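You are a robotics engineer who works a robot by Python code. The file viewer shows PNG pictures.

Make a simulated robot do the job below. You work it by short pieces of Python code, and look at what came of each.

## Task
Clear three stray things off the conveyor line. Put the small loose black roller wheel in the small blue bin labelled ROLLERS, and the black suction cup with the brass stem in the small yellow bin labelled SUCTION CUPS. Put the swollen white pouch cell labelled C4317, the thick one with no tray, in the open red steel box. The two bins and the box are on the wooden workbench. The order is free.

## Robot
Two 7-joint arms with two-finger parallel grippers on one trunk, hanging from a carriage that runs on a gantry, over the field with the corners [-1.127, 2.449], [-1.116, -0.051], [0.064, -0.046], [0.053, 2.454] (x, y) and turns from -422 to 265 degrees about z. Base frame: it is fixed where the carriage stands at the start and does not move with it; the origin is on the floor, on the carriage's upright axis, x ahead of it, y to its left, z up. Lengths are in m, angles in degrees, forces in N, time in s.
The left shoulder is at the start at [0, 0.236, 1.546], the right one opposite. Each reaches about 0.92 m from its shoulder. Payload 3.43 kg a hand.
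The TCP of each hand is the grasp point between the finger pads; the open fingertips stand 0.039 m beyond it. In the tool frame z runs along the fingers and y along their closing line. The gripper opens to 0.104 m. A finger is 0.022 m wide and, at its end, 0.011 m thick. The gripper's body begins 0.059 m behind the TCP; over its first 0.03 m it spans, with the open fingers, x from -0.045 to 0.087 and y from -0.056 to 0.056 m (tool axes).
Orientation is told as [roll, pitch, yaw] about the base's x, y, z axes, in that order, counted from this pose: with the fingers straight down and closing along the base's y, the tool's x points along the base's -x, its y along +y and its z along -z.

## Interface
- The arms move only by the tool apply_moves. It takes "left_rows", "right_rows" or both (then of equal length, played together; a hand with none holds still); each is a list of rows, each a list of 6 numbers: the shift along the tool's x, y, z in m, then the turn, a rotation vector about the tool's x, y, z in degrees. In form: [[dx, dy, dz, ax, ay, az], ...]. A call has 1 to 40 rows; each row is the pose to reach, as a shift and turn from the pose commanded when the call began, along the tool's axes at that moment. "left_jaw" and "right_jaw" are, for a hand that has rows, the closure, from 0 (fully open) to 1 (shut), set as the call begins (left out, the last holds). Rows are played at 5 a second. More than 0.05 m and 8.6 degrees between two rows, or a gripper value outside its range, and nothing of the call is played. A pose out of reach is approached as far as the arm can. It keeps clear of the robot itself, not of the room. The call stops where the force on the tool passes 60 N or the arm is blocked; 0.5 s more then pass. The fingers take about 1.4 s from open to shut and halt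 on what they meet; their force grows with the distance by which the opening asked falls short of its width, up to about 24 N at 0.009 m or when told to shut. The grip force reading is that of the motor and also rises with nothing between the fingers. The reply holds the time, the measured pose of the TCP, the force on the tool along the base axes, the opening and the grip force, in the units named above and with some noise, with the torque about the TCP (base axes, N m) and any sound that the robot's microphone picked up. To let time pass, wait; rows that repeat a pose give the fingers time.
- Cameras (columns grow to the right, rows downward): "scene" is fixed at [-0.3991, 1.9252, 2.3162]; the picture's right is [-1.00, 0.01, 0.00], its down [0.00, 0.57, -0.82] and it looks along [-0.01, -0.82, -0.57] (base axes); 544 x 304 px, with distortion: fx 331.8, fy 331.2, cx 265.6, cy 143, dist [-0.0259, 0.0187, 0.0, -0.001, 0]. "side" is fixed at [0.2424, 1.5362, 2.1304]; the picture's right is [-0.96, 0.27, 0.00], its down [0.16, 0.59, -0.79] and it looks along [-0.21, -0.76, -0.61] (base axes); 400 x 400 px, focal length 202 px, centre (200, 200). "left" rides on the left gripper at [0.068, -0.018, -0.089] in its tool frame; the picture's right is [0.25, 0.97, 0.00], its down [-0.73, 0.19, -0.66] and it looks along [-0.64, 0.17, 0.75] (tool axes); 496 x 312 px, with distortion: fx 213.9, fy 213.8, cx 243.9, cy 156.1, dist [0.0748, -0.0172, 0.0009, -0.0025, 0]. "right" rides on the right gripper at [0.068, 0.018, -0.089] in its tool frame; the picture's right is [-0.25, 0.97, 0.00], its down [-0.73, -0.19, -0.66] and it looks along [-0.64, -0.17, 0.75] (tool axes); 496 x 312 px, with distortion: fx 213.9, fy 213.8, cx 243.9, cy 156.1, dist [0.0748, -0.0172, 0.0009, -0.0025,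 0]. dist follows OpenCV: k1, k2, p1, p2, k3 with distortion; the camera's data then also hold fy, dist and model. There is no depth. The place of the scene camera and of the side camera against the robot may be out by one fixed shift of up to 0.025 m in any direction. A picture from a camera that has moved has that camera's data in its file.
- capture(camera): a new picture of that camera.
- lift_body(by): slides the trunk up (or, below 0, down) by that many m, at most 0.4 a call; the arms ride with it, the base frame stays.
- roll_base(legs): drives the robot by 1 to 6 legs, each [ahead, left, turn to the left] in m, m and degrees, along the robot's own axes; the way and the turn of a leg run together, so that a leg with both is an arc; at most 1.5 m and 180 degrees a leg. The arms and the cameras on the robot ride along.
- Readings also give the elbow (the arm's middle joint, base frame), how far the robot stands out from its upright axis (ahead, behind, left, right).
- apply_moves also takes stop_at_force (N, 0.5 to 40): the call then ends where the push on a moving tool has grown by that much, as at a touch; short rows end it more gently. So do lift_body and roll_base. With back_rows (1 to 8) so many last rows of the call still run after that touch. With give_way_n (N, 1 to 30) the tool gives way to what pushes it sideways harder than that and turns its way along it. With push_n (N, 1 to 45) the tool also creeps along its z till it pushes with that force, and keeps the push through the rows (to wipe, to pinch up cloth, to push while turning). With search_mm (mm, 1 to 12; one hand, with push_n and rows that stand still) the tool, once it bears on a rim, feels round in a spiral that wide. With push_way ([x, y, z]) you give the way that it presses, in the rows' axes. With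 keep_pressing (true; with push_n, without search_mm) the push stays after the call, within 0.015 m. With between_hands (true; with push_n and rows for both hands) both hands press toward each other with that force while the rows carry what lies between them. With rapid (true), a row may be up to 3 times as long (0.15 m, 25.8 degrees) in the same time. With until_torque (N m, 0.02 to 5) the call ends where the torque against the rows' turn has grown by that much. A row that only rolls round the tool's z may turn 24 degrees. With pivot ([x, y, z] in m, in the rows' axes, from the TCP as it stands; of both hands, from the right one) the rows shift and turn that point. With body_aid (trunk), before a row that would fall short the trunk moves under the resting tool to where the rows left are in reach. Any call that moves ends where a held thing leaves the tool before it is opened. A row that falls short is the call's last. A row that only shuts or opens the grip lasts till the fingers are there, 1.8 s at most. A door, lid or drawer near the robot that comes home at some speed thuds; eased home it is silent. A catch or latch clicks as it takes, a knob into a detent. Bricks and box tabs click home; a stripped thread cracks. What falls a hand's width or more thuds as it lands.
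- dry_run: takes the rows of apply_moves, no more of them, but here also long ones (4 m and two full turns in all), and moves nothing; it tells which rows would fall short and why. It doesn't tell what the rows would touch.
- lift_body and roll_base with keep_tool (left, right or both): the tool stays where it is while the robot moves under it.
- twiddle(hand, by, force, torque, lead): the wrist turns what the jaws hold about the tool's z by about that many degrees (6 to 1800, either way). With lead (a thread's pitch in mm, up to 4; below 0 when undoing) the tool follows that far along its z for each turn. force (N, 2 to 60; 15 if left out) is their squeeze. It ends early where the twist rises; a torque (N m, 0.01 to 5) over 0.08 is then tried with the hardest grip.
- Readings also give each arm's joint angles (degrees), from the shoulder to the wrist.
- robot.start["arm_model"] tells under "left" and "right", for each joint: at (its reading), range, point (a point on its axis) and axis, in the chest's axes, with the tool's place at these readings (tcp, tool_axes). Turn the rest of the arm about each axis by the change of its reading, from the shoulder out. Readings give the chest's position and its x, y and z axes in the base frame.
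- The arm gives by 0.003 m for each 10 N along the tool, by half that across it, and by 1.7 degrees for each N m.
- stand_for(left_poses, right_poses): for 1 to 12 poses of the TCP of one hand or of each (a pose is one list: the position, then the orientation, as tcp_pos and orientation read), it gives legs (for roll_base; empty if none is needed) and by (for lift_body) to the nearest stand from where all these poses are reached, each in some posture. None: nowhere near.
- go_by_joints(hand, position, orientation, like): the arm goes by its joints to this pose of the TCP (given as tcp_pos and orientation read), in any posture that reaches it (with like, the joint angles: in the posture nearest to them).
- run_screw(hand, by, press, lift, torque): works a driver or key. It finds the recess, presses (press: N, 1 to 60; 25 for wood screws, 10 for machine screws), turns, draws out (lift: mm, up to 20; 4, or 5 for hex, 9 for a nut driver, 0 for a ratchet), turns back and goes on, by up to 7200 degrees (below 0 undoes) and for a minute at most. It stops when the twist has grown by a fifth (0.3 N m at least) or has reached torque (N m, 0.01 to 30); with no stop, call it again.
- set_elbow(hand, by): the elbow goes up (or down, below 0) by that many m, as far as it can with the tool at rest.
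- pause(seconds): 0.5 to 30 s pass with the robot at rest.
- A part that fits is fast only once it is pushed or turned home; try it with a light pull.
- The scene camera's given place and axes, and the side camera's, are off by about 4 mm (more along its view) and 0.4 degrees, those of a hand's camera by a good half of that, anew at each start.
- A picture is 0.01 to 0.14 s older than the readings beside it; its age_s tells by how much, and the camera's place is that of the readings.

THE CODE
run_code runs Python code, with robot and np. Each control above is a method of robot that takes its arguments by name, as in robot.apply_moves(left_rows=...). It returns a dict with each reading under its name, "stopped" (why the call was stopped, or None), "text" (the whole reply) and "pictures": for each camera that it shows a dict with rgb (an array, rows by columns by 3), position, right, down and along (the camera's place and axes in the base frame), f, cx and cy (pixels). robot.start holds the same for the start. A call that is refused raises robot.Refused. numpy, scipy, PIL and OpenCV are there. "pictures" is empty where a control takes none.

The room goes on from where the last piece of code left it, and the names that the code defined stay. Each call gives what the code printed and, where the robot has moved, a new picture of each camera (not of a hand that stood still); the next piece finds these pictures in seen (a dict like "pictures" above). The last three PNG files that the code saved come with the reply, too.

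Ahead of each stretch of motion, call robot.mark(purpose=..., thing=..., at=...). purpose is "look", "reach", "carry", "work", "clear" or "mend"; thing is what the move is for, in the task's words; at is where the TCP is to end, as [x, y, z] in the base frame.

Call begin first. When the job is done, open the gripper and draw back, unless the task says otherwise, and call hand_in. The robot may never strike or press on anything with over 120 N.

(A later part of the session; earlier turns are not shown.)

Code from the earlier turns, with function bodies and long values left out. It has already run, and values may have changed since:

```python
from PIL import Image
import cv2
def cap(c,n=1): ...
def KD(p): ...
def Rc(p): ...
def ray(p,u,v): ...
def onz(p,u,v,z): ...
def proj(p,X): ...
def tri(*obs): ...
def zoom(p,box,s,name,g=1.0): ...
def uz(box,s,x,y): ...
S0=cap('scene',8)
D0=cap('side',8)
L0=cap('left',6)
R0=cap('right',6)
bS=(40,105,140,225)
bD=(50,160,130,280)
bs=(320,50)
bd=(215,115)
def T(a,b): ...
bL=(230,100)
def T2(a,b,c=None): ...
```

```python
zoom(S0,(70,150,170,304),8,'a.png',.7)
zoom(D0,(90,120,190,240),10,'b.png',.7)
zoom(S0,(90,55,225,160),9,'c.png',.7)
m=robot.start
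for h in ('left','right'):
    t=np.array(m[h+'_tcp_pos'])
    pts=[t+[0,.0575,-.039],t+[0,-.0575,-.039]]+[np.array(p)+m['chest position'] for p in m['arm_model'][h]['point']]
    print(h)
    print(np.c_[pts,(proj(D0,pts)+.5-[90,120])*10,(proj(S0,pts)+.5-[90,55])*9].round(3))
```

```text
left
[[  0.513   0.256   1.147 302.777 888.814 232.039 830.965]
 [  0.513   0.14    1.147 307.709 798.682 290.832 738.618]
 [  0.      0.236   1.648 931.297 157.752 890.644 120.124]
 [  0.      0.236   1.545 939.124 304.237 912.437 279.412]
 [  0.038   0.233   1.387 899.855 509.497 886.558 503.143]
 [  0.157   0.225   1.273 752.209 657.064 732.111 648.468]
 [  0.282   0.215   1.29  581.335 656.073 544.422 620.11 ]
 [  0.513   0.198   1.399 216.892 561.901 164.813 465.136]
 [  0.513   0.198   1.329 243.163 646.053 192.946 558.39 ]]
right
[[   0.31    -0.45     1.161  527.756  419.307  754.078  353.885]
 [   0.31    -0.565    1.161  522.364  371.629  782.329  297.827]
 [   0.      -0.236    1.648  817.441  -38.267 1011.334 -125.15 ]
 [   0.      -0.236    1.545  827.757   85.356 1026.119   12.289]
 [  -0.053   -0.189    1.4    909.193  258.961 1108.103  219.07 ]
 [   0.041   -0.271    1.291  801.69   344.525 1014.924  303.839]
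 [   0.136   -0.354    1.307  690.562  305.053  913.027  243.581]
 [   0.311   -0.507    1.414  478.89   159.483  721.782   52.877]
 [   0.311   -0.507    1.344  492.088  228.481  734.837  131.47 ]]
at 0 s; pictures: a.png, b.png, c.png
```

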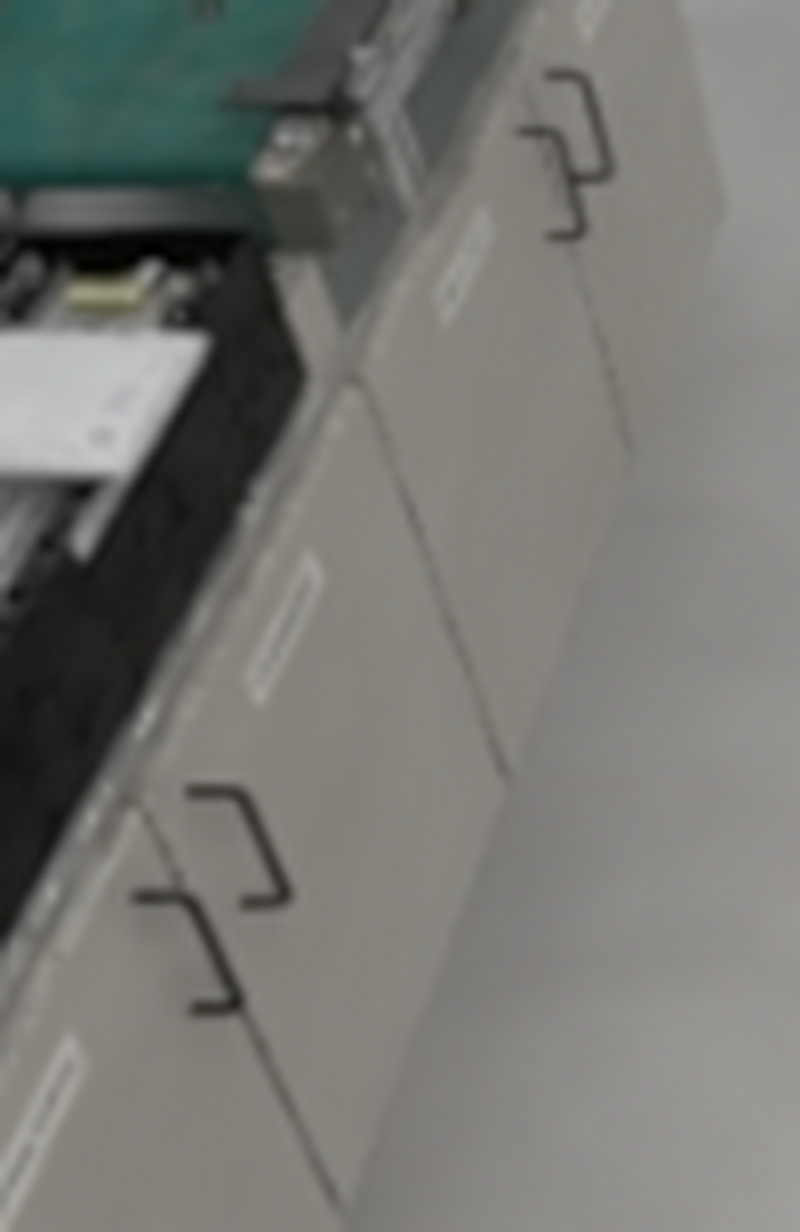

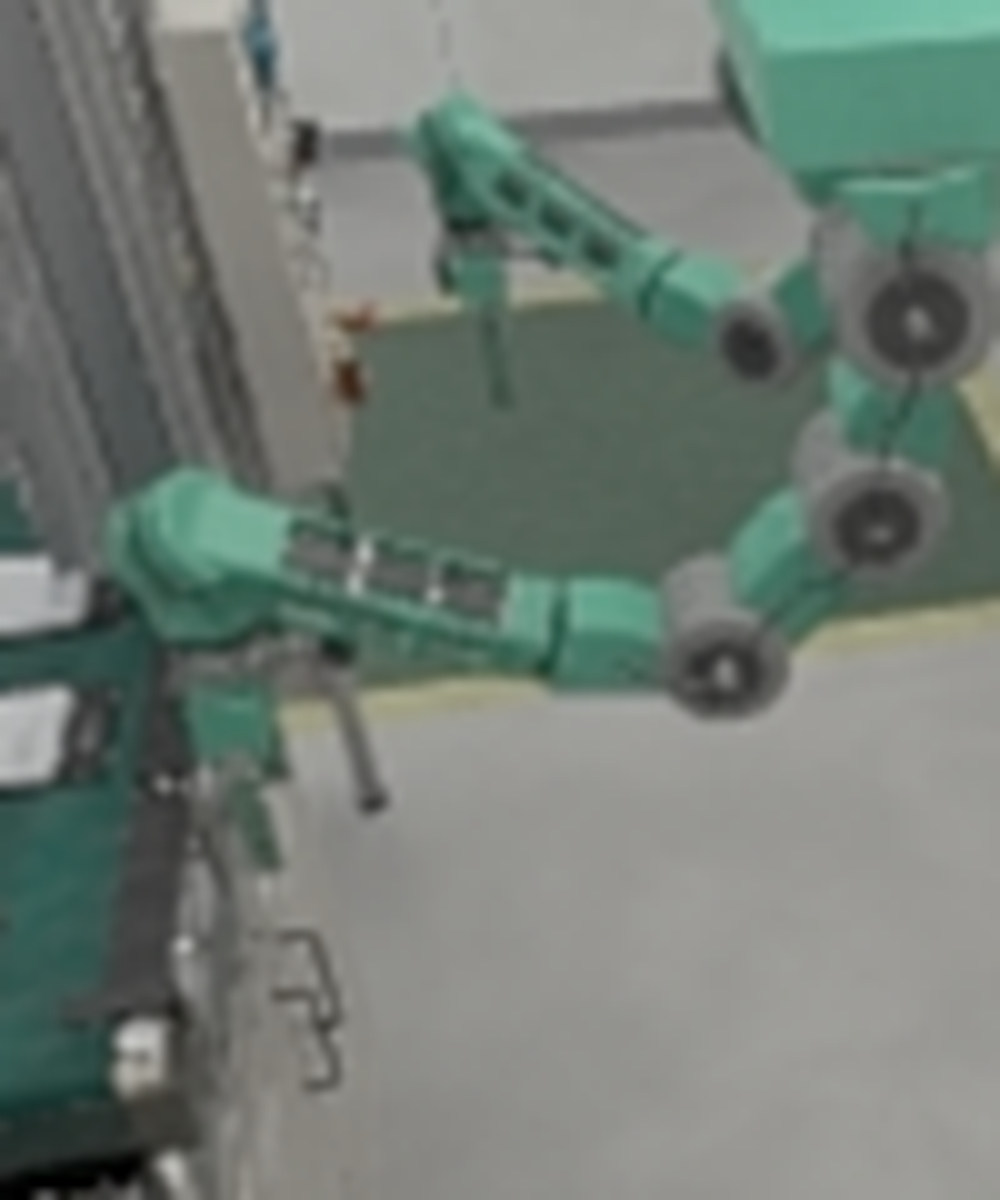

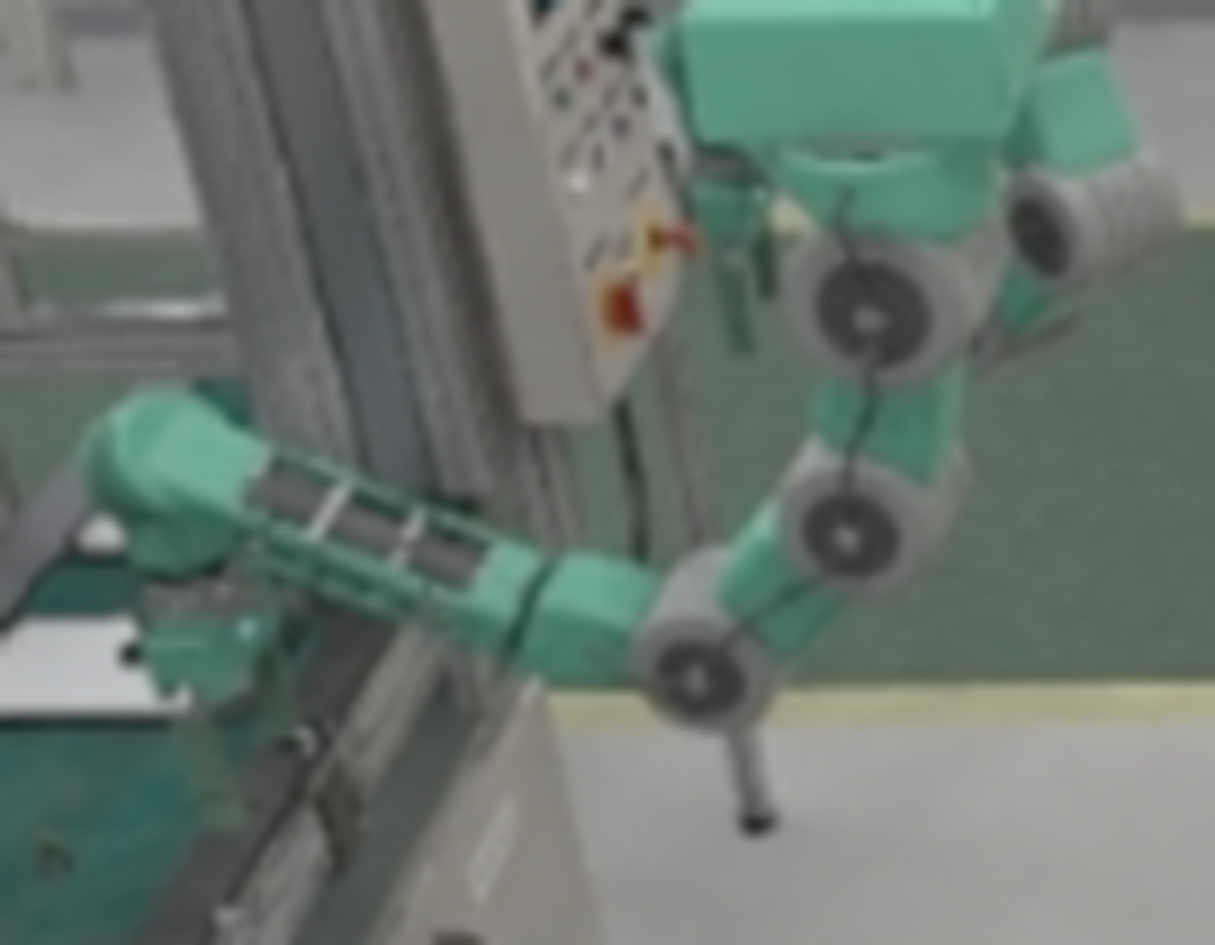

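```python
from scipy.optimize import least_squares
from scipy.spatial.transform import Rotation as Ro
Sa=lambda x,y:('S',uz((70,150),8,x,y)); Sc=lambda x,y:('S',uz((90,55),9,x,y)); Db=lambda x,y:('D',uz((90,120),10,x,y))
D4=lambda x,y:('D',uz((0,50),4,x,y)); S4=lambda x,y:('S',uz((0,0),4,x,y)); L3=lambda x,y:('L',uz((0,0),3,x,y)); R3=lambda x,y:('R',uz((0,0),3,x,y))
S10=lambda x,y:('S',uz(bS,10,x,y)); D10=lambda x,y:('D',uz(bD,10,x,y)); L6=lambda x,y:('L',uz(bL,6,x,y))
S6=lambda x,y:('S',uz(bs,6,x,y)); D7=lambda x,y:('D',uz(bd,7,x,y))
F={'lt':[Db(270,868),Sc(222,828)],'rt':[Db(503,407),Sc(742,352)],'rt2':[Sc(768,298)],
'j1':[Db(917,320),Sc(870,315)],'j2':[Db(880,530),Sc(847,538)],'j3':[Db(724,674),Sc(697,680)],
'foot':[Sc(757,820),Db(373,802),R3(373,303)],'sw':[Sc(622,307),Db(348,382),R3(505,650)],'estop':[Sc(688,240),Db(368,318),R3(163,677)],
'h2u':[Sa(518,131),Db(272,995),L3(206,48)],'h2l':[Sa(546,237),Db(303,1087),L3(291,24)],
'h1u':[Sa(546,76),Db(280,936),R3(990,316),L3(62,8)],'h1l':[Sa(572,180),R3(957,264)],
'h3u':[Sa(187,792),D4(450,967),L3(1086,290)],'h3l':[Sa(240,904),D4(470,1004),L3(1037,238)],
'h4u':[Sa(133,897),D4(448,1017),L3(1166,308)],
'g2t':[Sa(358,378),L3(698,226)],'g2b':[Sa(508,782),L3(712,80),R3(1245,73)],'g3t':[Sa(137,797),L3(1140,326)],'g3b':[Sa(343,1215),L3(988,160)],
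'g1b':[Sa(632,452),R3(935,168)],'cb':[Sa(727,210),R3(677,234)],'lab2':[Sa(466,265),L3(450,115),R3(1272,242)],'lab3':[Sa(286,627),L3(918,243)],
'yellow':[S10(432,820),D10(405,842),L6(225,348)],'tab':[S10(170,915),D10(222,965),L6(375,588)],'knob':[S10(665,622),D10(538,635),L3(578,350)],
'c-b':[S10(218,862),D10(232,915),L6(303,560)],'c+f':[S10(465,1045),D10(545,1027),L6(895,258)],'c-f':[S10(562,868),D10(556,866)],'c+b':[S10(100,1045),D10(210,1093)],
't+f':[D10(460,378),R3(1126,592)],'t-f':[D10(473,288),R3(953,616)],'t+b':[S10(440,292),D10(210,413)],
'cup':[S10(560,457),D10(381,522)],'roller':[S10(648,228),D10(378,333)],
'panel bot front':[Sc(598,418),R3(665,528)],
'signTL':[S4(163,175),D4(243,262)],'signBL':[S4(188,228),D4(266,320)],'signTR':[S4(376,55),D4(332,170)],'signBR':[S4(387,97),D4(343,208)],'lamp':[S4(573,88),D4(428,218)]}
for n,a,b in [('bench near front',(343,868),(640,678)),('bench near back',(1005,855),(1052,583)),('bench far front',(12,90),(55,118)),
 ('red top FL',(617,587),(735,433)),('red top BL',(803,585),(852,412)),('red top FR',(727,750),(882,542)),('red bot FR',(705,812),(857,588)),('lid L',(903,413),(935,277)),('lid R',(1062,570),(1117,370)),
 ('blue top FL',(281,474),(461,380)),('blue top BL',(465,471),(584,362)),('blue top FR',(314,537),(511,424)),('blue top BR',(502,537),(641,404)),('blue bot FR',(297,615),(497,484)),('blue bot BR',(482,613),(618,462)),
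 ('yel top FL',(241,390),(390,318)),('yel top BL',(413,386),(508,302)),('yel top BR',(445,447),(555,345)),('yel top FR',(268,450),(438,360))]: F[n]=[S6(*a),D7(*b)]
pri={'lt':([.5126,.2555,1.147],[.002,.004,.003]),'rt':([.3102,-.45,1.161],[.002,.004,.003]),'rt2':([.3102,-.565,1.161],[.002,.004,.003]),
'j1':([.004,.29,1.545],[.003,.02,.003]),'j2':([.041,.28,1.387],[.003,.02,.003]),'j3':([.16,.27,1.273],[.003,.02,.003]),'foot':([.7,-1,.015],[9,9,.01])}
C0={'S':S0,'D':D0,'L':L0,'R':R0}
def adj(p,dt,dr):
    q=dict(p);R=Ro.from_rotvec(dr).as_matrix()
    q['position']=p['position']+dt
    for k in('right','down','along'): q[k]=R@p[k]
    return q
names=list(F)
X0=np.array([pri[n][0] if len(F[n])<2 else tri(*[(C0[c],*u) for c,u in F[n]])[0] for n in names])
def cams(x):
    return {c:adj(C0[c],x[3+6*i:6+6*i]+(x[:3] if c in'SD' else 0),x[6+6*i:9+6*i]) for i,c in enumerate('SDLR')}
def res(x):
    C=cams(x);X=x[27:].reshape(-1,3);r=[x[:3]/.013]
    for i,c in enumerate('SDLR'):
        k=1 if c in'SD' else .6
        r+=[x[3+6*i:6+6*i]/(.004*k),x[6+6*i:9+6*i]/(np.radians(.4)*k)]
        idx=[(j,u) for j,n in enumerate(names) for cc,u in F[n] if cc==c]
        r.append(((proj(C[c],X[[j for j,u in idx]])-[u for j,u in idx])/(.4 if c in 'SD' else .7)).ravel())
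    for n,(mu,s) in pri.items(): r.append((X[names.index(n)]-mu)/s)
    return np.concatenate(r)
sol=least_squares(res,np.r_[np.zeros(27),X0.ravel()],loss='soft_l1',x_scale=.01)
print(sol.cost,sol.x[:3]);print(sol.x[3:27].reshape(4,6)*[1,1,1,57.3,57.3,57.3])
C=cams(sol.x);X=dict(zip(names,sol.x[27:].reshape(-1,3)))
for n in names: print(n,X[n],[round(float(np.linalg.norm(proj(C[c],X[n])[0]-u)),1) for c,u in F[n]])
```

```text
30.169164925915613 [-0.0137  0.0113 -0.0058]
[[ 0.0009  0.0043  0.0026 -0.113  -0.3254 -0.197 ]
 [-0.002  -0.0025 -0.0037  0.1306  0.3097 -0.0306]
 [-0.0014 -0.0002  0.0004  0.1203  0.0953 -0.0865]
 [ 0.0012  0.0001 -0.0015 -0.1276 -0.1285  0.0732]]
lt [0.5123 0.2548 1.1476] [0.2, 0.1]
rt [ 0.3101 -0.4503  1.1612] [0.3, 0.3]
rt2 [ 0.3106 -0.565   1.1615] [0.1]
j1 [0.0045 0.2924 1.5445] [0.1, 0.1]
j2 [0.0409 0.2884 1.3877] [0.2, 0.2]
j3 [0.1604 0.2708 1.273 ] [0.1, 0.0]
foot [ 0.6823 -1.3852  0.0163] [0.3, 0.0, 0.5]
sw [ 0.4793 -0.6639  1.1085] [0.1, 0.2, 0.0]
estop [ 0.4588 -0.834   1.1049] [0.3, 0.0, 0.1]
h2u [ 0.6475 -0.1996  0.6386] [0.1, 0.1, 0.2]
h2l [ 0.6501 -0.2039  0.4945] [0.4, 0.2, 0.2]
h1u [ 0.6505 -0.3001  0.6323] [0.2, 0.5, 0.2, 0.1]
h1l [ 0.6536 -0.3003  0.4901] [0.3, 0.3]
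h3u [0.647  0.618  0.6353] [0.1, 0.3, 0.3]
h3l [0.6468 0.6176 0.4937] [0.2, 0.1, 0.1]
h4u [0.6465 0.7127 0.6342] [0.3, 0.0, 0.6]
g2t [0.6617 0.2072 0.6806] [1.2, 0.6]
g2b [0.6502 0.2068 0.1237] [0.1, 0.2, 0.1]
g3t [0.6524 0.6602 0.6827] [0.1, 0.1]
g3b [0.6449 0.6689 0.1322] [0.2, 0.5]
g1b [ 0.6539 -0.249   0.1317] [0.4, 0.6]
cb [ 0.6587 -0.7041  0.1104] [0.0, 0.0]
lab2 [ 0.6494 -0.023   0.6161] [0.5, 0.6, 0.2]
lab3 [0.6483 0.4348 0.6135] [0.1, 0.1]
yellow [0.763  0.324  0.8818] [0.2, 0.5, 0.2]
tab [0.8691 0.4309 0.9017] [0.2, 0.1, 0.1]
knob [0.679  0.1389 0.9027] [0.6, 0.5, 0.2]
c-b [0.8591 0.3905 0.9057] [0.3, 1.3, 1.3]
c+f [0.6455 0.5382 0.8953] [0.4, 0.6, 1.5]
c-f [0.6471 0.3884 0.8962] [0.3, 0.5]
c+b [0.8529 0.5443 0.9041] [0.0, 0.0]
t+f [ 0.7895 -0.2645  0.9131] [0.6, 0.4]
t-f [ 0.7897 -0.4153  0.9154] [0.0, 0.0]
t+b [ 1.0146 -0.2753  0.9057] [0.2, 0.3]
cup [ 0.8346 -0.0647  0.8965] [0.2, 0.2]
roller [ 0.8654 -0.3337  0.9292] [0.0, 0.0]
panel bot front [ 0.5004 -0.5976  1.0248] [0.1, 0.1]
signTL [0.5683 0.4814 1.8642] [0.2, 0.2]
signBL [0.5724 0.4686 1.798 ] [0.1, 0.1]
signTR [ 0.5676 -0.076   1.8623] [0.0, 0.1]
signBR [ 0.5693 -0.077   1.8039] [0.2, 0.2]
lamp [ 0.5327 -0.7654  1.6406] [0.1, 0.2]
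bench near front [-1.1046  0.4449  0.8978] [0.3, 0.7]
bench near back [-1.7959  0.4416  0.9035] [0.2, 0.4]
bench far front [-1.086  -1.7053  0.9103] [0.1, 0.1]
red top FL [-1.4979  0.1043  1.0078] [0.1, 0.2]
red top BL [-1.7117  0.1063  1.0103] [0.0, 0.0]
red top FR [-1.5004  0.3862  1.0005] [0.2, 0.3]
red bot FR [-1.5019  0.3859  0.917 ] [0.0, 0.0]
lid L [-1.7573  0.0961  1.2293] [0.2, 0.3]
lid R [-1.7645  0.3838  1.2222] [0.1, 0.1]
blue top FL [-1.1694 -0.1249  1.0216] [0.1, 0.1]
blue top BL [-1.3991 -0.1286  1.0206] [0.1, 0.2]
blue top FR [-1.177   0.001   1.0123] [0.0, 0.1]
blue top BR [-1.3929  0.0178  1.0218] [0.1, 0.1]
blue bot FR [-1.1676  0.0225  0.9157] [0.1, 0.2]
blue bot BR [-1.3953  0.0146  0.9106] [0.2, 0.4]
yel top FL [-1.174  -0.3426  1.0188] [0.1, 0.2]
yel top BL [-1.4011 -0.3397  1.0234] [0.0, 0.1]
yel top BR [-1.4005 -0.2021  1.0118] [0.0, 0.0]
yel top FR [-1.1709 -0.1907  1.0182] [0.2, 0.3]
at 0 s; pictures: none, as the robot has not moved
```

```python
S1,D1,L1,R1=C['S'],C['D'],C['L'],C['R']
def fix(p,c):
    q=dict(C[c]);q['rgb']=p['rgb'];return q
def ortho(p,z,xr,yr,res=.001,g=.6,grid=.05):
    xs=np.arange(xr[1],xr[0],-res);ys=np.arange(yr[1],yr[0],-res)
    YY,XX=np.meshgrid(ys,xs);uv=proj(p,np.c_[XX.ravel(),YY.ravel(),np.full(XX.size,z)]).astype(np.float32).reshape(*XX.shape,2)
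    a=cv2.remap(np.asarray(p['rgb'],np.float32),uv[...,0],uv[...,1],cv2.INTER_CUBIC)
    a=(255*(np.clip(a,0,255)/255)**g).astype(np.uint8).copy()
    for x in np.arange(np.ceil(xr[0]/grid)*grid,xr[1],grid):
        cv2.putText(a,'%.2f'%x,(0,int((xr[1]-x)/res)+4),0,.4,(255,255,0))
        for y in np.arange(np.ceil(yr[0]/grid)*grid,yr[1],grid):
            cv2.drawMarker(a,(int(round((yr[1]-y)/res)),int(round((xr[1]-x)/res))),(255,0,0),0,5)
    for y in np.arange(np.ceil(yr[0]/grid)*grid,yr[1],grid): cv2.putText(a,'%.2f'%y,(int((yr[1]-y)/res)-14,10),0,.4,(255,255,0))
    return a
Image.fromarray(np.vstack([ortho(p,.89,(.58,1.0),(.2,.95),.0008) for p in (S1,D1,L1)])).save('a.png')
zoom(L0,(330,110,496,270),7,'b.png',.6)
zoom(D0,(55,232,125,312),14,'c.png',.6)
```

```text
at 0 s; pictures: a.png, b.png, c.png
```

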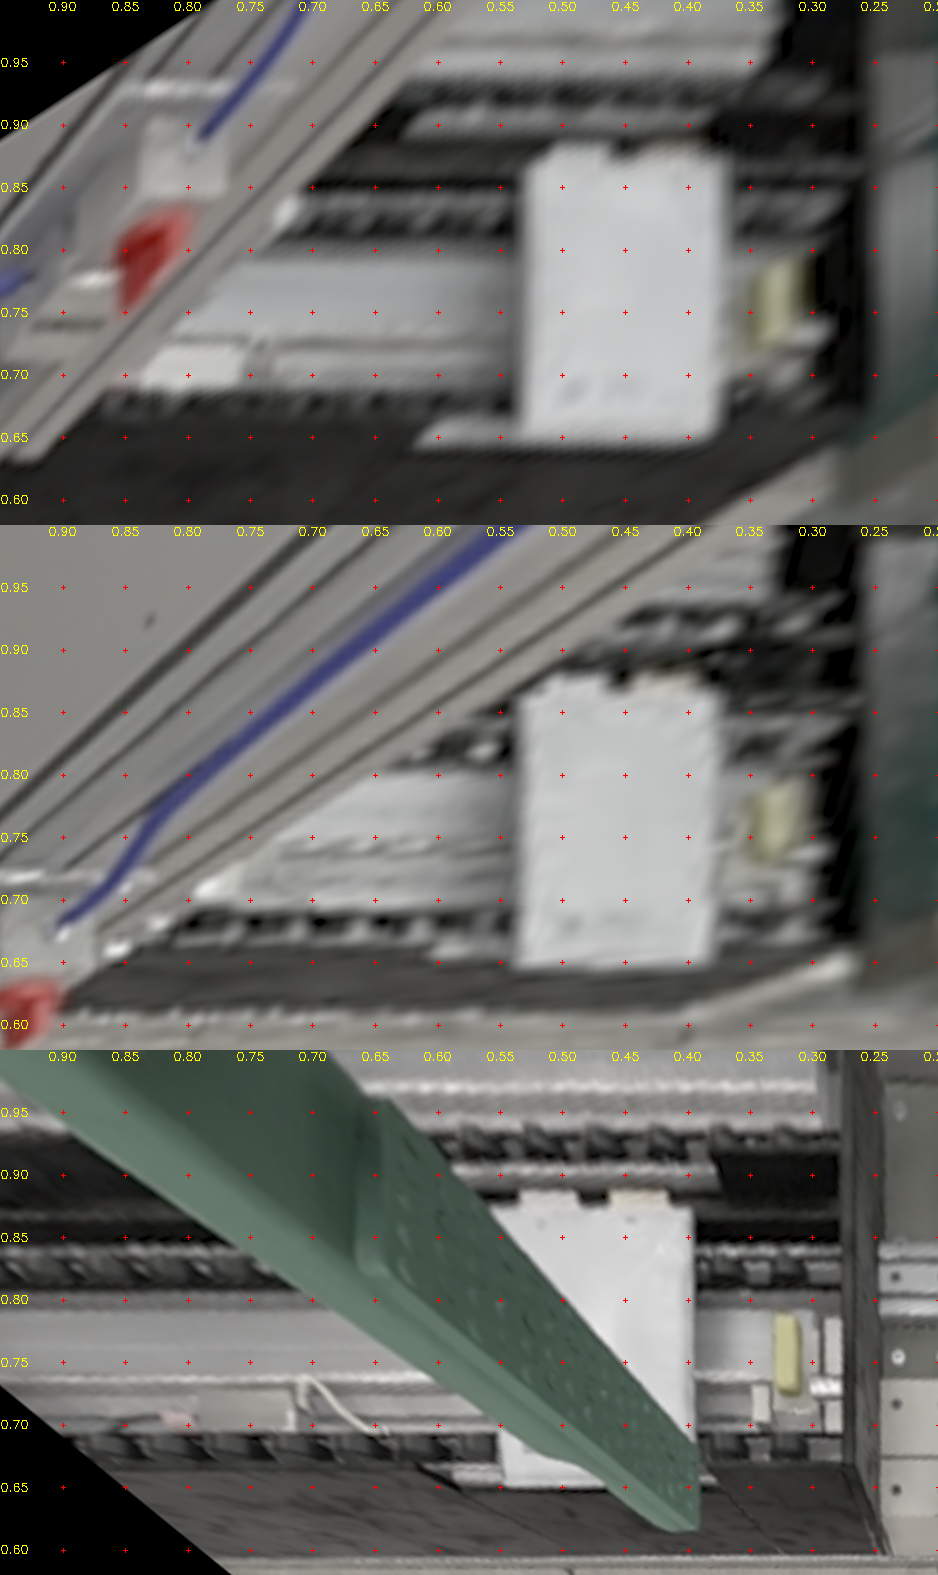

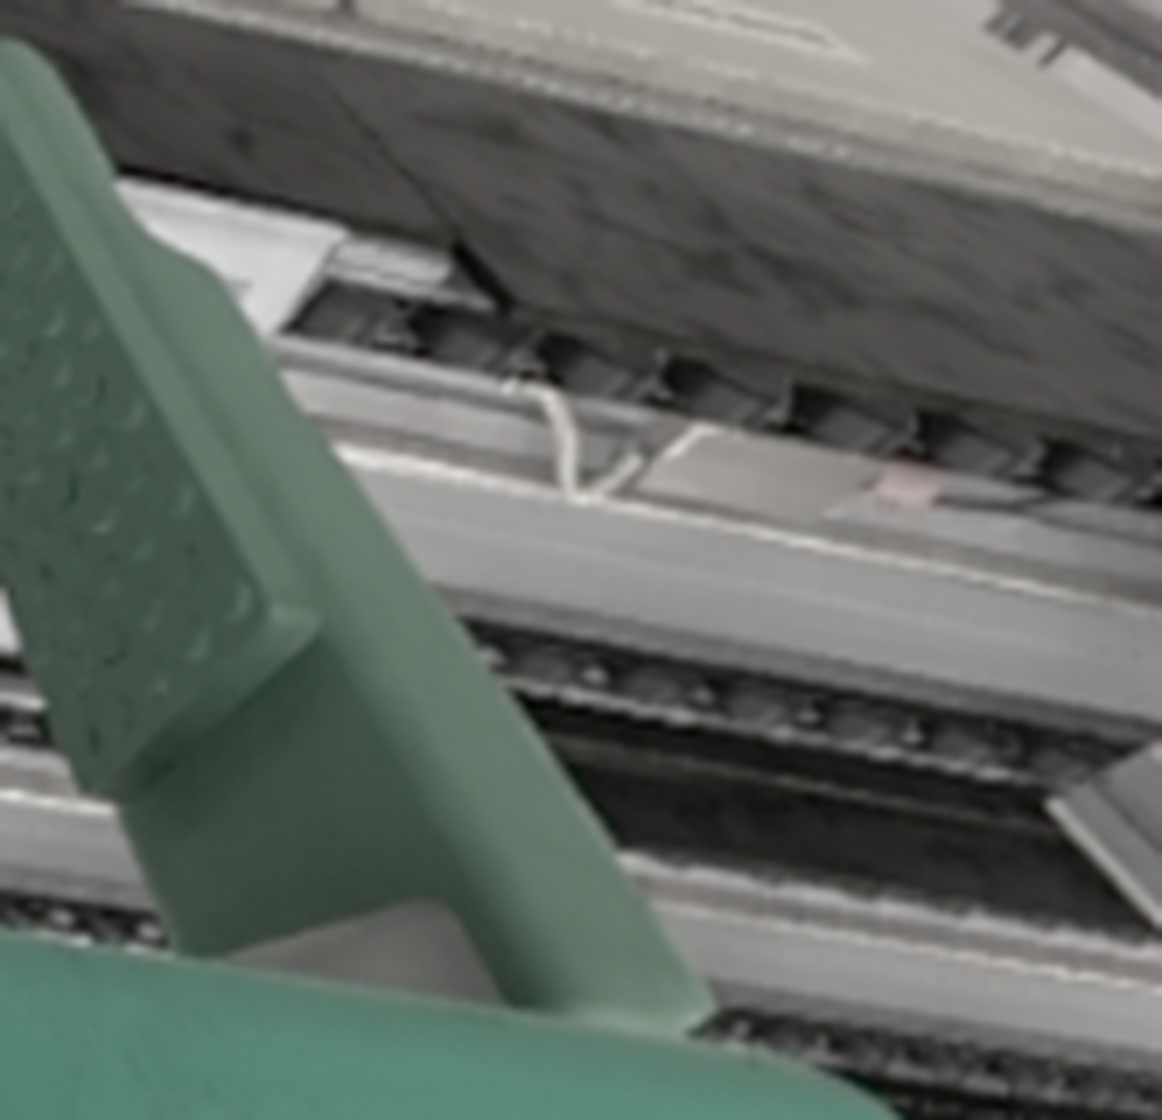

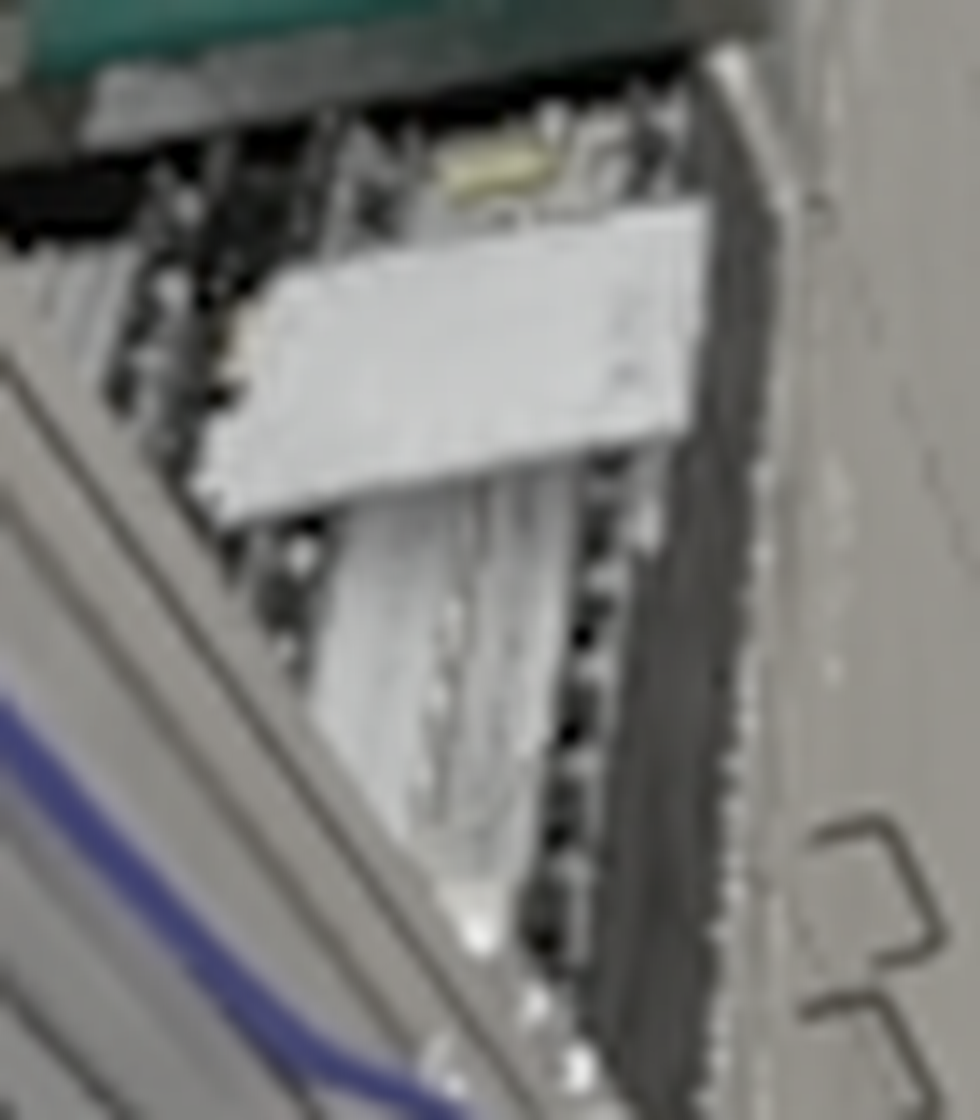

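```python
AM=robot.start['arm_model']
R_0=np.diag([-1.,1,-1])
def Rof(o): return Ro.from_euler('xyz',o,degrees=True).as_matrix()@R_0
def oof(R): return Ro.from_matrix(R@R_0.T).as_euler('xyz',degrees=True)
def Rz(a): return Ro.from_euler('z',a,degrees=True).as_matrix()
def fk(h,q):
    m=AM[h];R=np.eye(3);t=np.zeros(3);pts=[]
    for i in range(7):
        p=np.array(m['point'][i]);a=np.array(m['axis'][i]);a=a/np.linalg.norm(a)
        pts.append(R@p+t)
        r=cv2.Rodrigues(a*np.radians(q[i]-m['at'][i]))[0]
        t=t+R@(p-r@p);R=R@r
    return R@np.array(m['tcp'])+t,R@np.array(m['tool_axes']).T,np.array(pts)
def ik(h,pos,R,base,q0=None,w=2e-5):
    # base = x,y,heading,chest z
    B=Rz(base[2]);c=np.array([base[0],base[1],base[3]])
    p=B.T@(np.array(pos)-c);Rl=B.T@R;rg=np.array(AM[h]['range'])
    q0=np.clip(np.array(AM[h]['at'] if q0 is None else q0,float),rg[:,0]+2.1,rg[:,1]-2.1)
    def f(q):
        a,b,_=fk(h,q);return np.r_[a-p,.2*Ro.from_matrix(b@Rl.T).as_rotvec(),w*(q-q0)]
    s=least_squares(f,q0,bounds=(rg[:,0]+2,rg[:,1]-2),x_scale=50)
    return s.x.round(1),round(float(np.linalg.norm(s.fun[:6])),4),(fk(h,s.x)[2]@B.T+c).round(3)
print(Rof([0,-20,-20]))
for cz in (1.40,1.37,1.33):
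  for tilt in (15,20,25):
    a=ik('left',[.825,-.062,.935],Rof([0,-tilt,-22]),[.055,0,-33,cz]);b=ik('right',[.855,-.332,.955],Rof([0,-tilt,-11]),[.055,0,33,cz])
    print(cz,tilt,a[:2],a[2][3],b[:2],b[2][3])
```

```text
[[-0.883   0.342   0.3214]
 [ 0.3214  0.9397 -0.117 ]
 [-0.342  -0.     -0.9397]]
1.4 15 (array([ 10.9,  48.9,  -3.3,  40.1, 155.8,  83.9, 155.9]), 0.0) [0.428 0.099 1.208] (array([ 44.3,  38.9,  14.4,  35.6, 154.4,  87.8, 153.9]), 0.0) [ 0.432 -0.248  1.207]
1.4 20 (array([ 10.9,  42. ,  -0.8,  47.4, 156.8,  81.2, 156.9]), 0.0) [0.409 0.107 1.183] (array([ 44.3,  31.9,  18.7,  40.1, 155.9,  83.9, 155.4]), 0.0) [ 0.413 -0.244  1.189]
1.4 25 (array([ 10.9,  36.6,   0.9,  52.9, 158.2,  77.1, 158.3]), 0.0) [0.392 0.114 1.165] (array([ 44.4,  26.1,  21.9,  43.9, 157.7,  79.1, 157.2]), 0.0) [ 0.396 -0.24   1.175]
1.37 15 (array([ 10.9,  46.5,  -0.7,  45.3, 153.1,  90.7, 153.2]), 0.0) [0.424 0.101 1.173] (array([ 44.3,  37. ,  17.9,  38.3, 152.1,  93.5, 151.7]), 0.0) [ 0.43  -0.247  1.179]
1.37 20 (array([ 10.9,  40.4,   1.4,  51.6, 154.5,  87.3, 154.5]), 0.0) [0.406 0.108 1.151] (array([ 44.3,  30.5,  21.9,  42.6, 153.8,  89.3, 153.4]), 0.0) [ 0.412 -0.244  1.162]
1.37 25 (array([ 10.9,  35.4,   2.8,  56.8, 156.1,  82.9, 156.2]), 0.0) [0.39  0.114 1.134] (array([ 44.4,  24.9,  24.7,  46.3, 155.8,  84.2, 155.3]), 0.0) [ 0.395 -0.24   1.147]
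1.33 15 (array([ 10.9,  45. ,   2. ,  50.1, 149.8,  98.6, 149.9]), 0.0) [0.423 0.101 1.133] (array([ 44.3,  35.9,  21.6,  41. , 149.1, 100.5, 148.6]), 0.0) [ 0.43  -0.247  1.144]
1.33 20 (array([ 10.9,  39.4,   3.9,  55.9, 151.4,  94.8, 151.5]), 0.0) [0.407 0.107 1.113] (array([ 44.3,  29.7,  25.2,  45.2, 151.1,  96. , 150.6]), 0.0) [ 0.413 -0.244  1.127]
1.33 25 (array([ 10.9,  34.7,   5.2,  60.8, 153.3,  90.1, 153.4]), 0.0) [0.391 0.114 1.097] (array([ 44.4,  24.3,  27.9,  49. , 153.2,  90.9, 152.7]), 0.0) [ 0.397 -0.241  1.113]
at 0 s; pictures: none, as the robot has not moved
```

```python
st=dict(robot.start)
def upd(r,show=True):
    global st
    st={**st,**r}
    if show:
        print('stopped:',r['stopped'],'clock',r.get('clock'),'base',r.get('robot x, y, heading'),'chest',r.get('chest position'))
        for h in('left','right'):
            if h+'_tcp_pos' in r: print(h,r[h+'_tcp_pos'],r[h+'_orientation'],'F',r[h+'_contact_force'],'M',r[h+'_moment'],'w',r[h+'_gripper_width'],'g',r[h+'_grasp_force'],'q',r[h+'_joint angles'])
        ex={k:v for k,v in r.items() if k not in robot.start}
        if ex: print(ex)
    return r
def basepose():
    c=st['chest position'];a=st['robot x, y, heading'][2];return np.array([c[0],c[1],a,c[2]])
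def leg(frm,to):
    d=np.array(to[:2])-frm[:2];t=to[2]-frm[2];th=np.radians(t)
    k=1 if abs(th)<1e-6 else (th/2)/np.sin(th/2)
    v=Rz(-(frm[2]+t/2))[:2,:2]@d*k
    return [float(v[0]),float(v[1]),float(t)]
robot.mark(purpose='reach',thing='black suction cup with the brass stem',at=[.825,-.06,.935])
r=upd(robot.roll_base(legs=[leg([0,0,0],[.055,0,-33])]))
print(r['text'])
r=upd(robot.lift_body(by=-.15))
```

```text
stopped: None clock 2.1 base [0.055, 0.0003, -32.6] chest [0.0544, 0.0002, 1.5447]
left [0.5937, -0.1064, 1.1854] [0.0, 0.0, -32.4] F [-0.4, 0.7, 0.5] M [-0.02, 0.02, -0.04] w 0.1039 g 0.1 q [-4.2, 13.3, 20.0, 81.9, 114.6, 154.2, 118.8]
right [0.0434, -0.5931, 1.2002] [-0.1, 0.0, -32.4] F [-0.3, -0.8, -0.2] M [0.01, -0.02, -0.02] w 0.1039 g 0.2 q [41.1, -26.3, 62.4, 78.5, 116.0, 152.6, 74.8]
clock: 2.1
left_tcp_pos: [0.5937, -0.1064, 1.1854]
left_orientation: [0.0, 0.0, -32.4]
left_contact_force: [-0.4, 0.7, 0.5]
left_moment: [-0.02, 0.02, -0.04]
left_gripper_width: 0.1039
left_grasp_force: 0.1
left_joint angles: [-4.2, 13.3, 20.0, 81.9, 114.6, 154.2, 118.8]
left_elbow: [0.3065, 0.1066, 1.2754]
right_tcp_pos: [0.0434, -0.5931, 1.2002]
right_orientation: [-0.1, 0.0, -32.4]
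right_contact_force: [-0.3, -0.8, -0.2]
right_moment: [0.01, -0.02, -0.02]
right_gripper_width: 0.1039
right_grasp_force: 0.2
right_joint angles: [41.1, -26.3, 62.4, 78.5, 116.0, 152.6, 74.8]
right_elbow: [-0.056, -0.2535, 1.2914]
trunk travel left (down, up): [-0.559, 0.081]
robot x, y, heading: [0.055, 0.0003, -32.6]
stands out: [0.575, 0.143, 0.312, 0.573]
chest position: [0.0544, 0.0002, 1.5447]
chest axes: [[0.8439, -0.5365, 0.0], [0.5365, 0.8439, 0.0], [0.0, 0.0, 1.0]]
stopped: None clock 4.5 base [0.0551, 0.0003, -32.7] chest [0.0545, 0.0006, 1.3963]
left [0.5928, -0.1064, 1.0354] [0.0, -0.1, -32.5] F [-0.3, 0.1, -0.2] M [0.0, -0.01, 0.04] w 0.1039 g 0.0 q [-4.2, 13.6, 19.2, 82.5, 114.2, 154.6, 118.4]
right [0.0448, -0.5932, 1.0503] [0.0, 0.0, -32.4] F [0.3, -0.3, -0.1] M [0.01, 0.01, 0.01] w 0.1039 g 0.0 q [41.1, -26.2, 62.1, 78.8, 115.7, 153.0, 74.5]
at 4 s; pictures: scene, right, left, side
```

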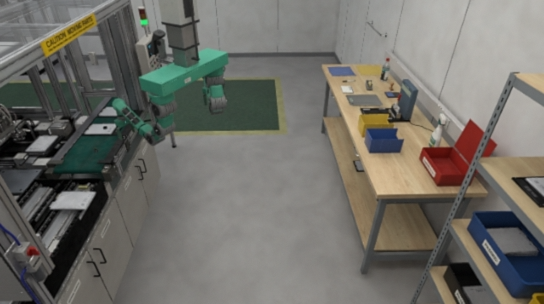

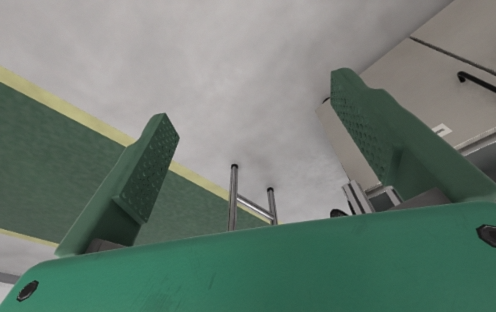

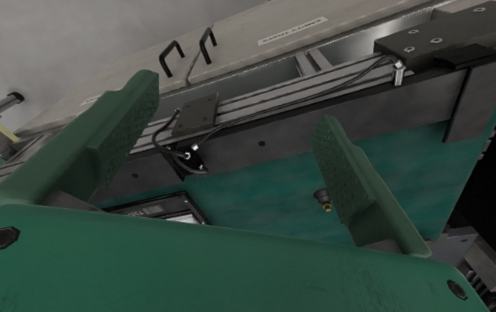

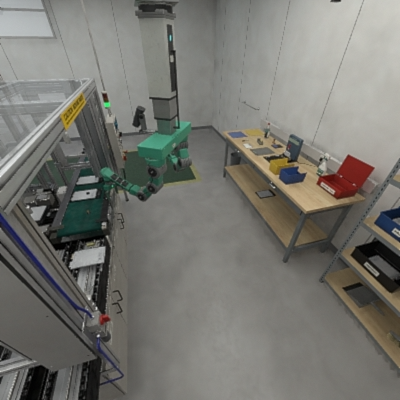

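```python
# carry hand-camera corrections in camera axes
HC={}
for c,h in(('L','left'),('R','right')):
    A=Rc(C0[c]);HC[h]=(np.linalg.inv(A)@(C[c]['position']-C0[c]['position']),np.linalg.inv(A)@Rc(C[c]))
def hfix(p,h):
    q=dict(p);A=Rc(p);q['position']=p['position']+A@HC[h][0];B=A@HC[h][1]
    q['right'],q['down'],q['along']=B.T;q['raw']=p;return q
def hc(h,n=6): return hfix(cap(h,n),h)
La=hc('left');Sb=fix(cap('scene',8),'S');Dd=fix(cap('side',8),'D')
zoom(La,(295,170,355,230),16,'a.png',.6)
zoom(Sb,(70,110,130,170),16,'b.png',.7)
zoom(La,None,3,'c.png',.6)
print((proj(La,[X['cup']])+.5-[295,170])*16)
```

```text
[[276.7117 444.1734]]
at 4 s; pictures: a.png, b.png, c.png
```

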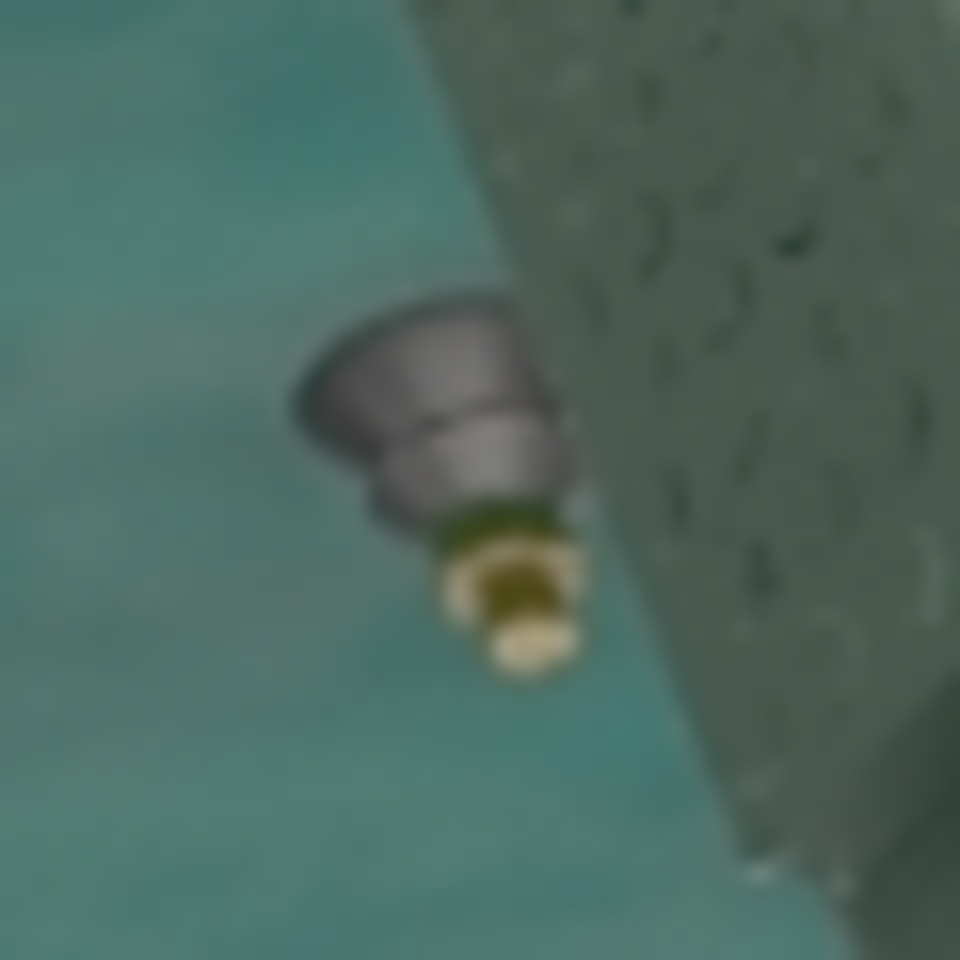

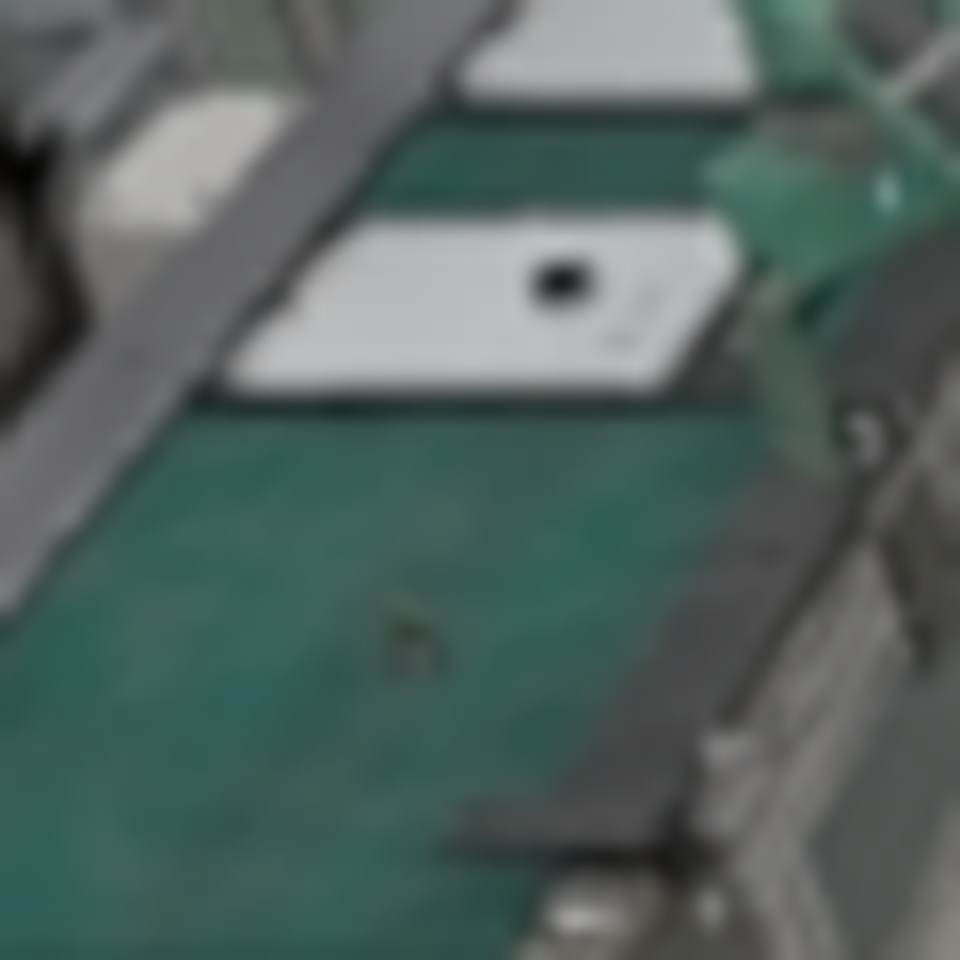

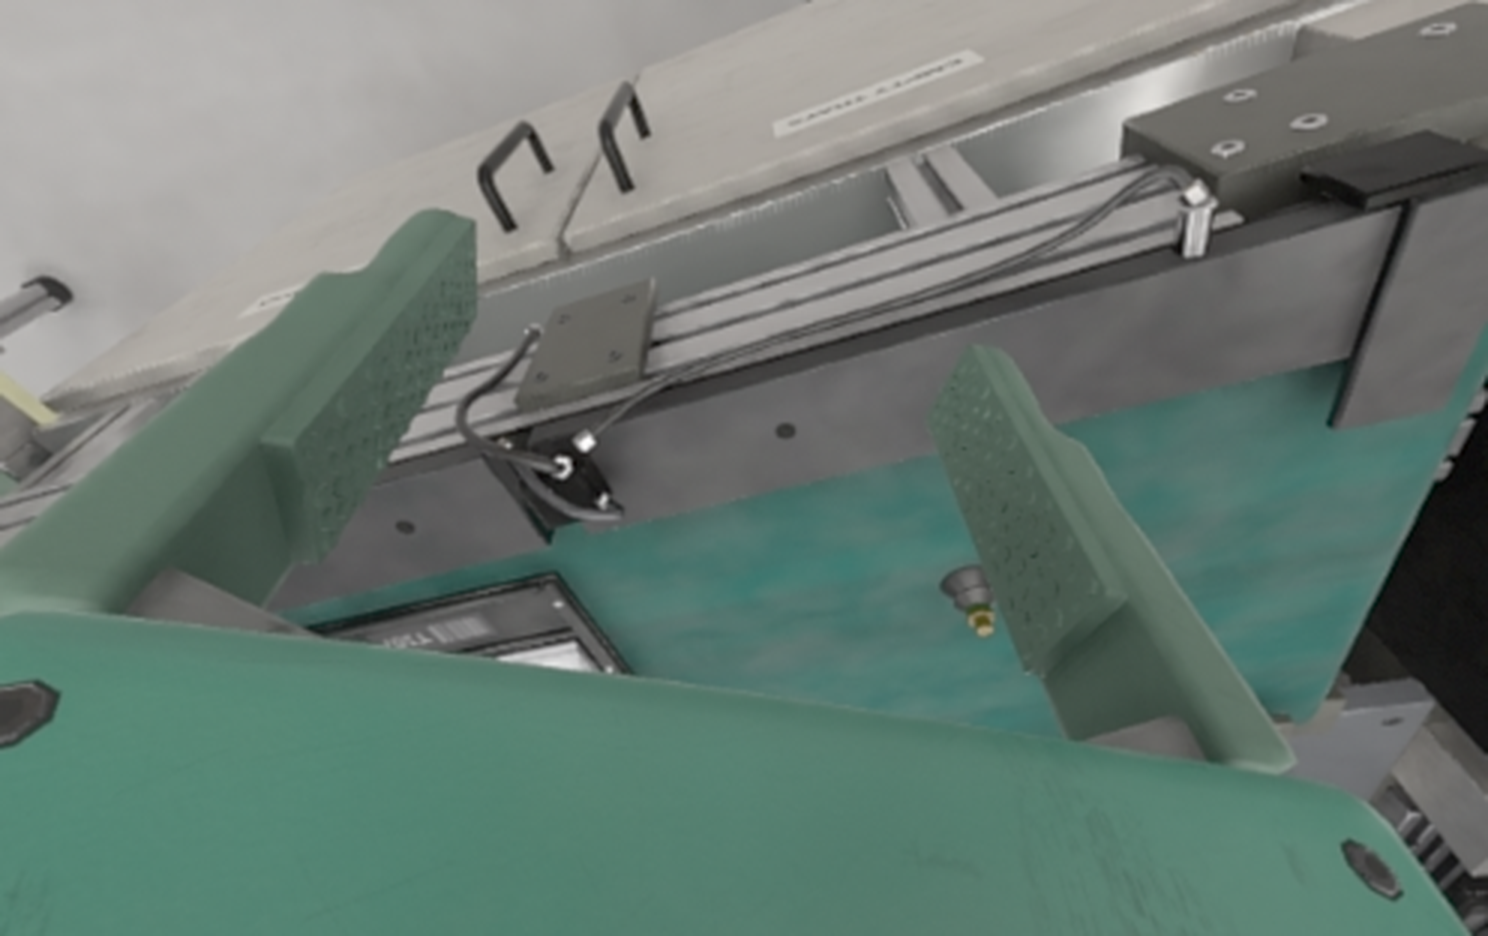

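```python
A16=lambda x,y:uz((295,170),16,x,y)
print('base',tri((La,*A16(435,388)),(Sb,*uz((70,110),16,415,655)),(D1,*D10(381,524)[1])))
print('top',tri((La,*A16(533,645)),(Sb,*uz((70,110),16,397,600))))
print('hole',tri((La,*uz((0,0),3,785,431)),(L1,*uz((0,0),3,101,262))))
print('plate corner',tri((La,*uz((0,0),3,1340,428)),(L1,*uz((0,0),3,488,428))))
print('screw',tri((La,*uz((0,0),3,1309,122)),(L1,*uz((0,0),3,518,260))))
print('h2u',tri((La,*uz((0,0),3,627,188)),(L1,*uz((0,0),3,206,48))),X['h2u'])
print('traycell',tri((La,*uz((0,0),3,577,642)),(R1,*uz((0,0),3,1126,592))),X['t+f'])
print('tray',tri((La,*uz((0,0),3,555,574)),(R1,*uz((0,0),3,1145,553))))
from scipy.spatial.transform import Slerp
from scipy.interpolate import PchipInterpolator
def pose(h): return np.array(st[h+'_tcp_pos']),Rof(st[h+'_orientation'])
def path(h,wps,step=.035,astep=6.5,n=None,ease=True):
    p0,R0_=pose(h);Ps=np.array([p0]+[np.array(w[0],float) for w in wps]);Rs=Ro.from_matrix([R0_]+[w[1] if np.ndim(w[1])==2 else Rof(w[1]) for w in wps])
    d=np.maximum(np.linalg.norm(np.diff(Ps,axis=0),axis=1)/step,np.degrees((Rs[1:]*Rs[:-1].inv()).magnitude())/astep)+1e-6
    s=np.r_[0,np.cumsum(d)]
    if n is None: n=int(np.ceil(s[-1]))+(1 if ease else 0)
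    w=np.ones(n)
    if ease and n>2: w[0]=w[-1]=.5
    t=np.minimum(np.cumsum(w)/w.sum()*s[-1],s[-1])
    return list(zip(PchipInterpolator(s,Ps)(t),Slerp(s,Rs)(t).as_matrix()))
def torows(h,pl):
    p0,R0_=pose(h)
    return [[float(x) for x in np.r_[R0_.T@(p-p0),Ro.from_matrix(R0_.T@R).as_rotvec(degrees=True)]] for p,R in pl]
def rows(h,wps,**k): return torows(h,path(h,wps,**k))
def jaw(w): return float(np.clip(1-w/.104,0,1))
rl=rows('left',[([.805,-.04,1.01],[0,-20,-28])])
print(robot.dry_run(left_rows=rl)['text'])
```

```text
base (array([ 0.8273, -0.0502,  0.9033]), [0.004, 0.0002, 0.0042])
top (array([ 0.8249, -0.049 ,  0.9331]), [0.0019, 0.0019])
hole (array([ 0.6831, -0.1131,  0.916 ]), [0.0002, 0.0002])
plate corner (array([0.744 , 0.0886, 0.9212]), [0.0002, 0.0002])
screw (array([0.6477, 0.091 , 0.8632]), [0.0003, 0.0003])
h2u (array([ 0.6496, -0.2047,  0.63  ]), [0.0003, 0.0003]) [ 0.6475 -0.1996  0.6386]
traycell (array([ 0.794 , -0.2634,  0.9117]), [0.0003, 0.0003]) [ 0.7895 -0.2645  0.9131]
tray (array([ 0.7451, -0.2523,  0.9067]), [0.0015, 0.0015])
every row is in reach
at 4 s; pictures: scene, side
```

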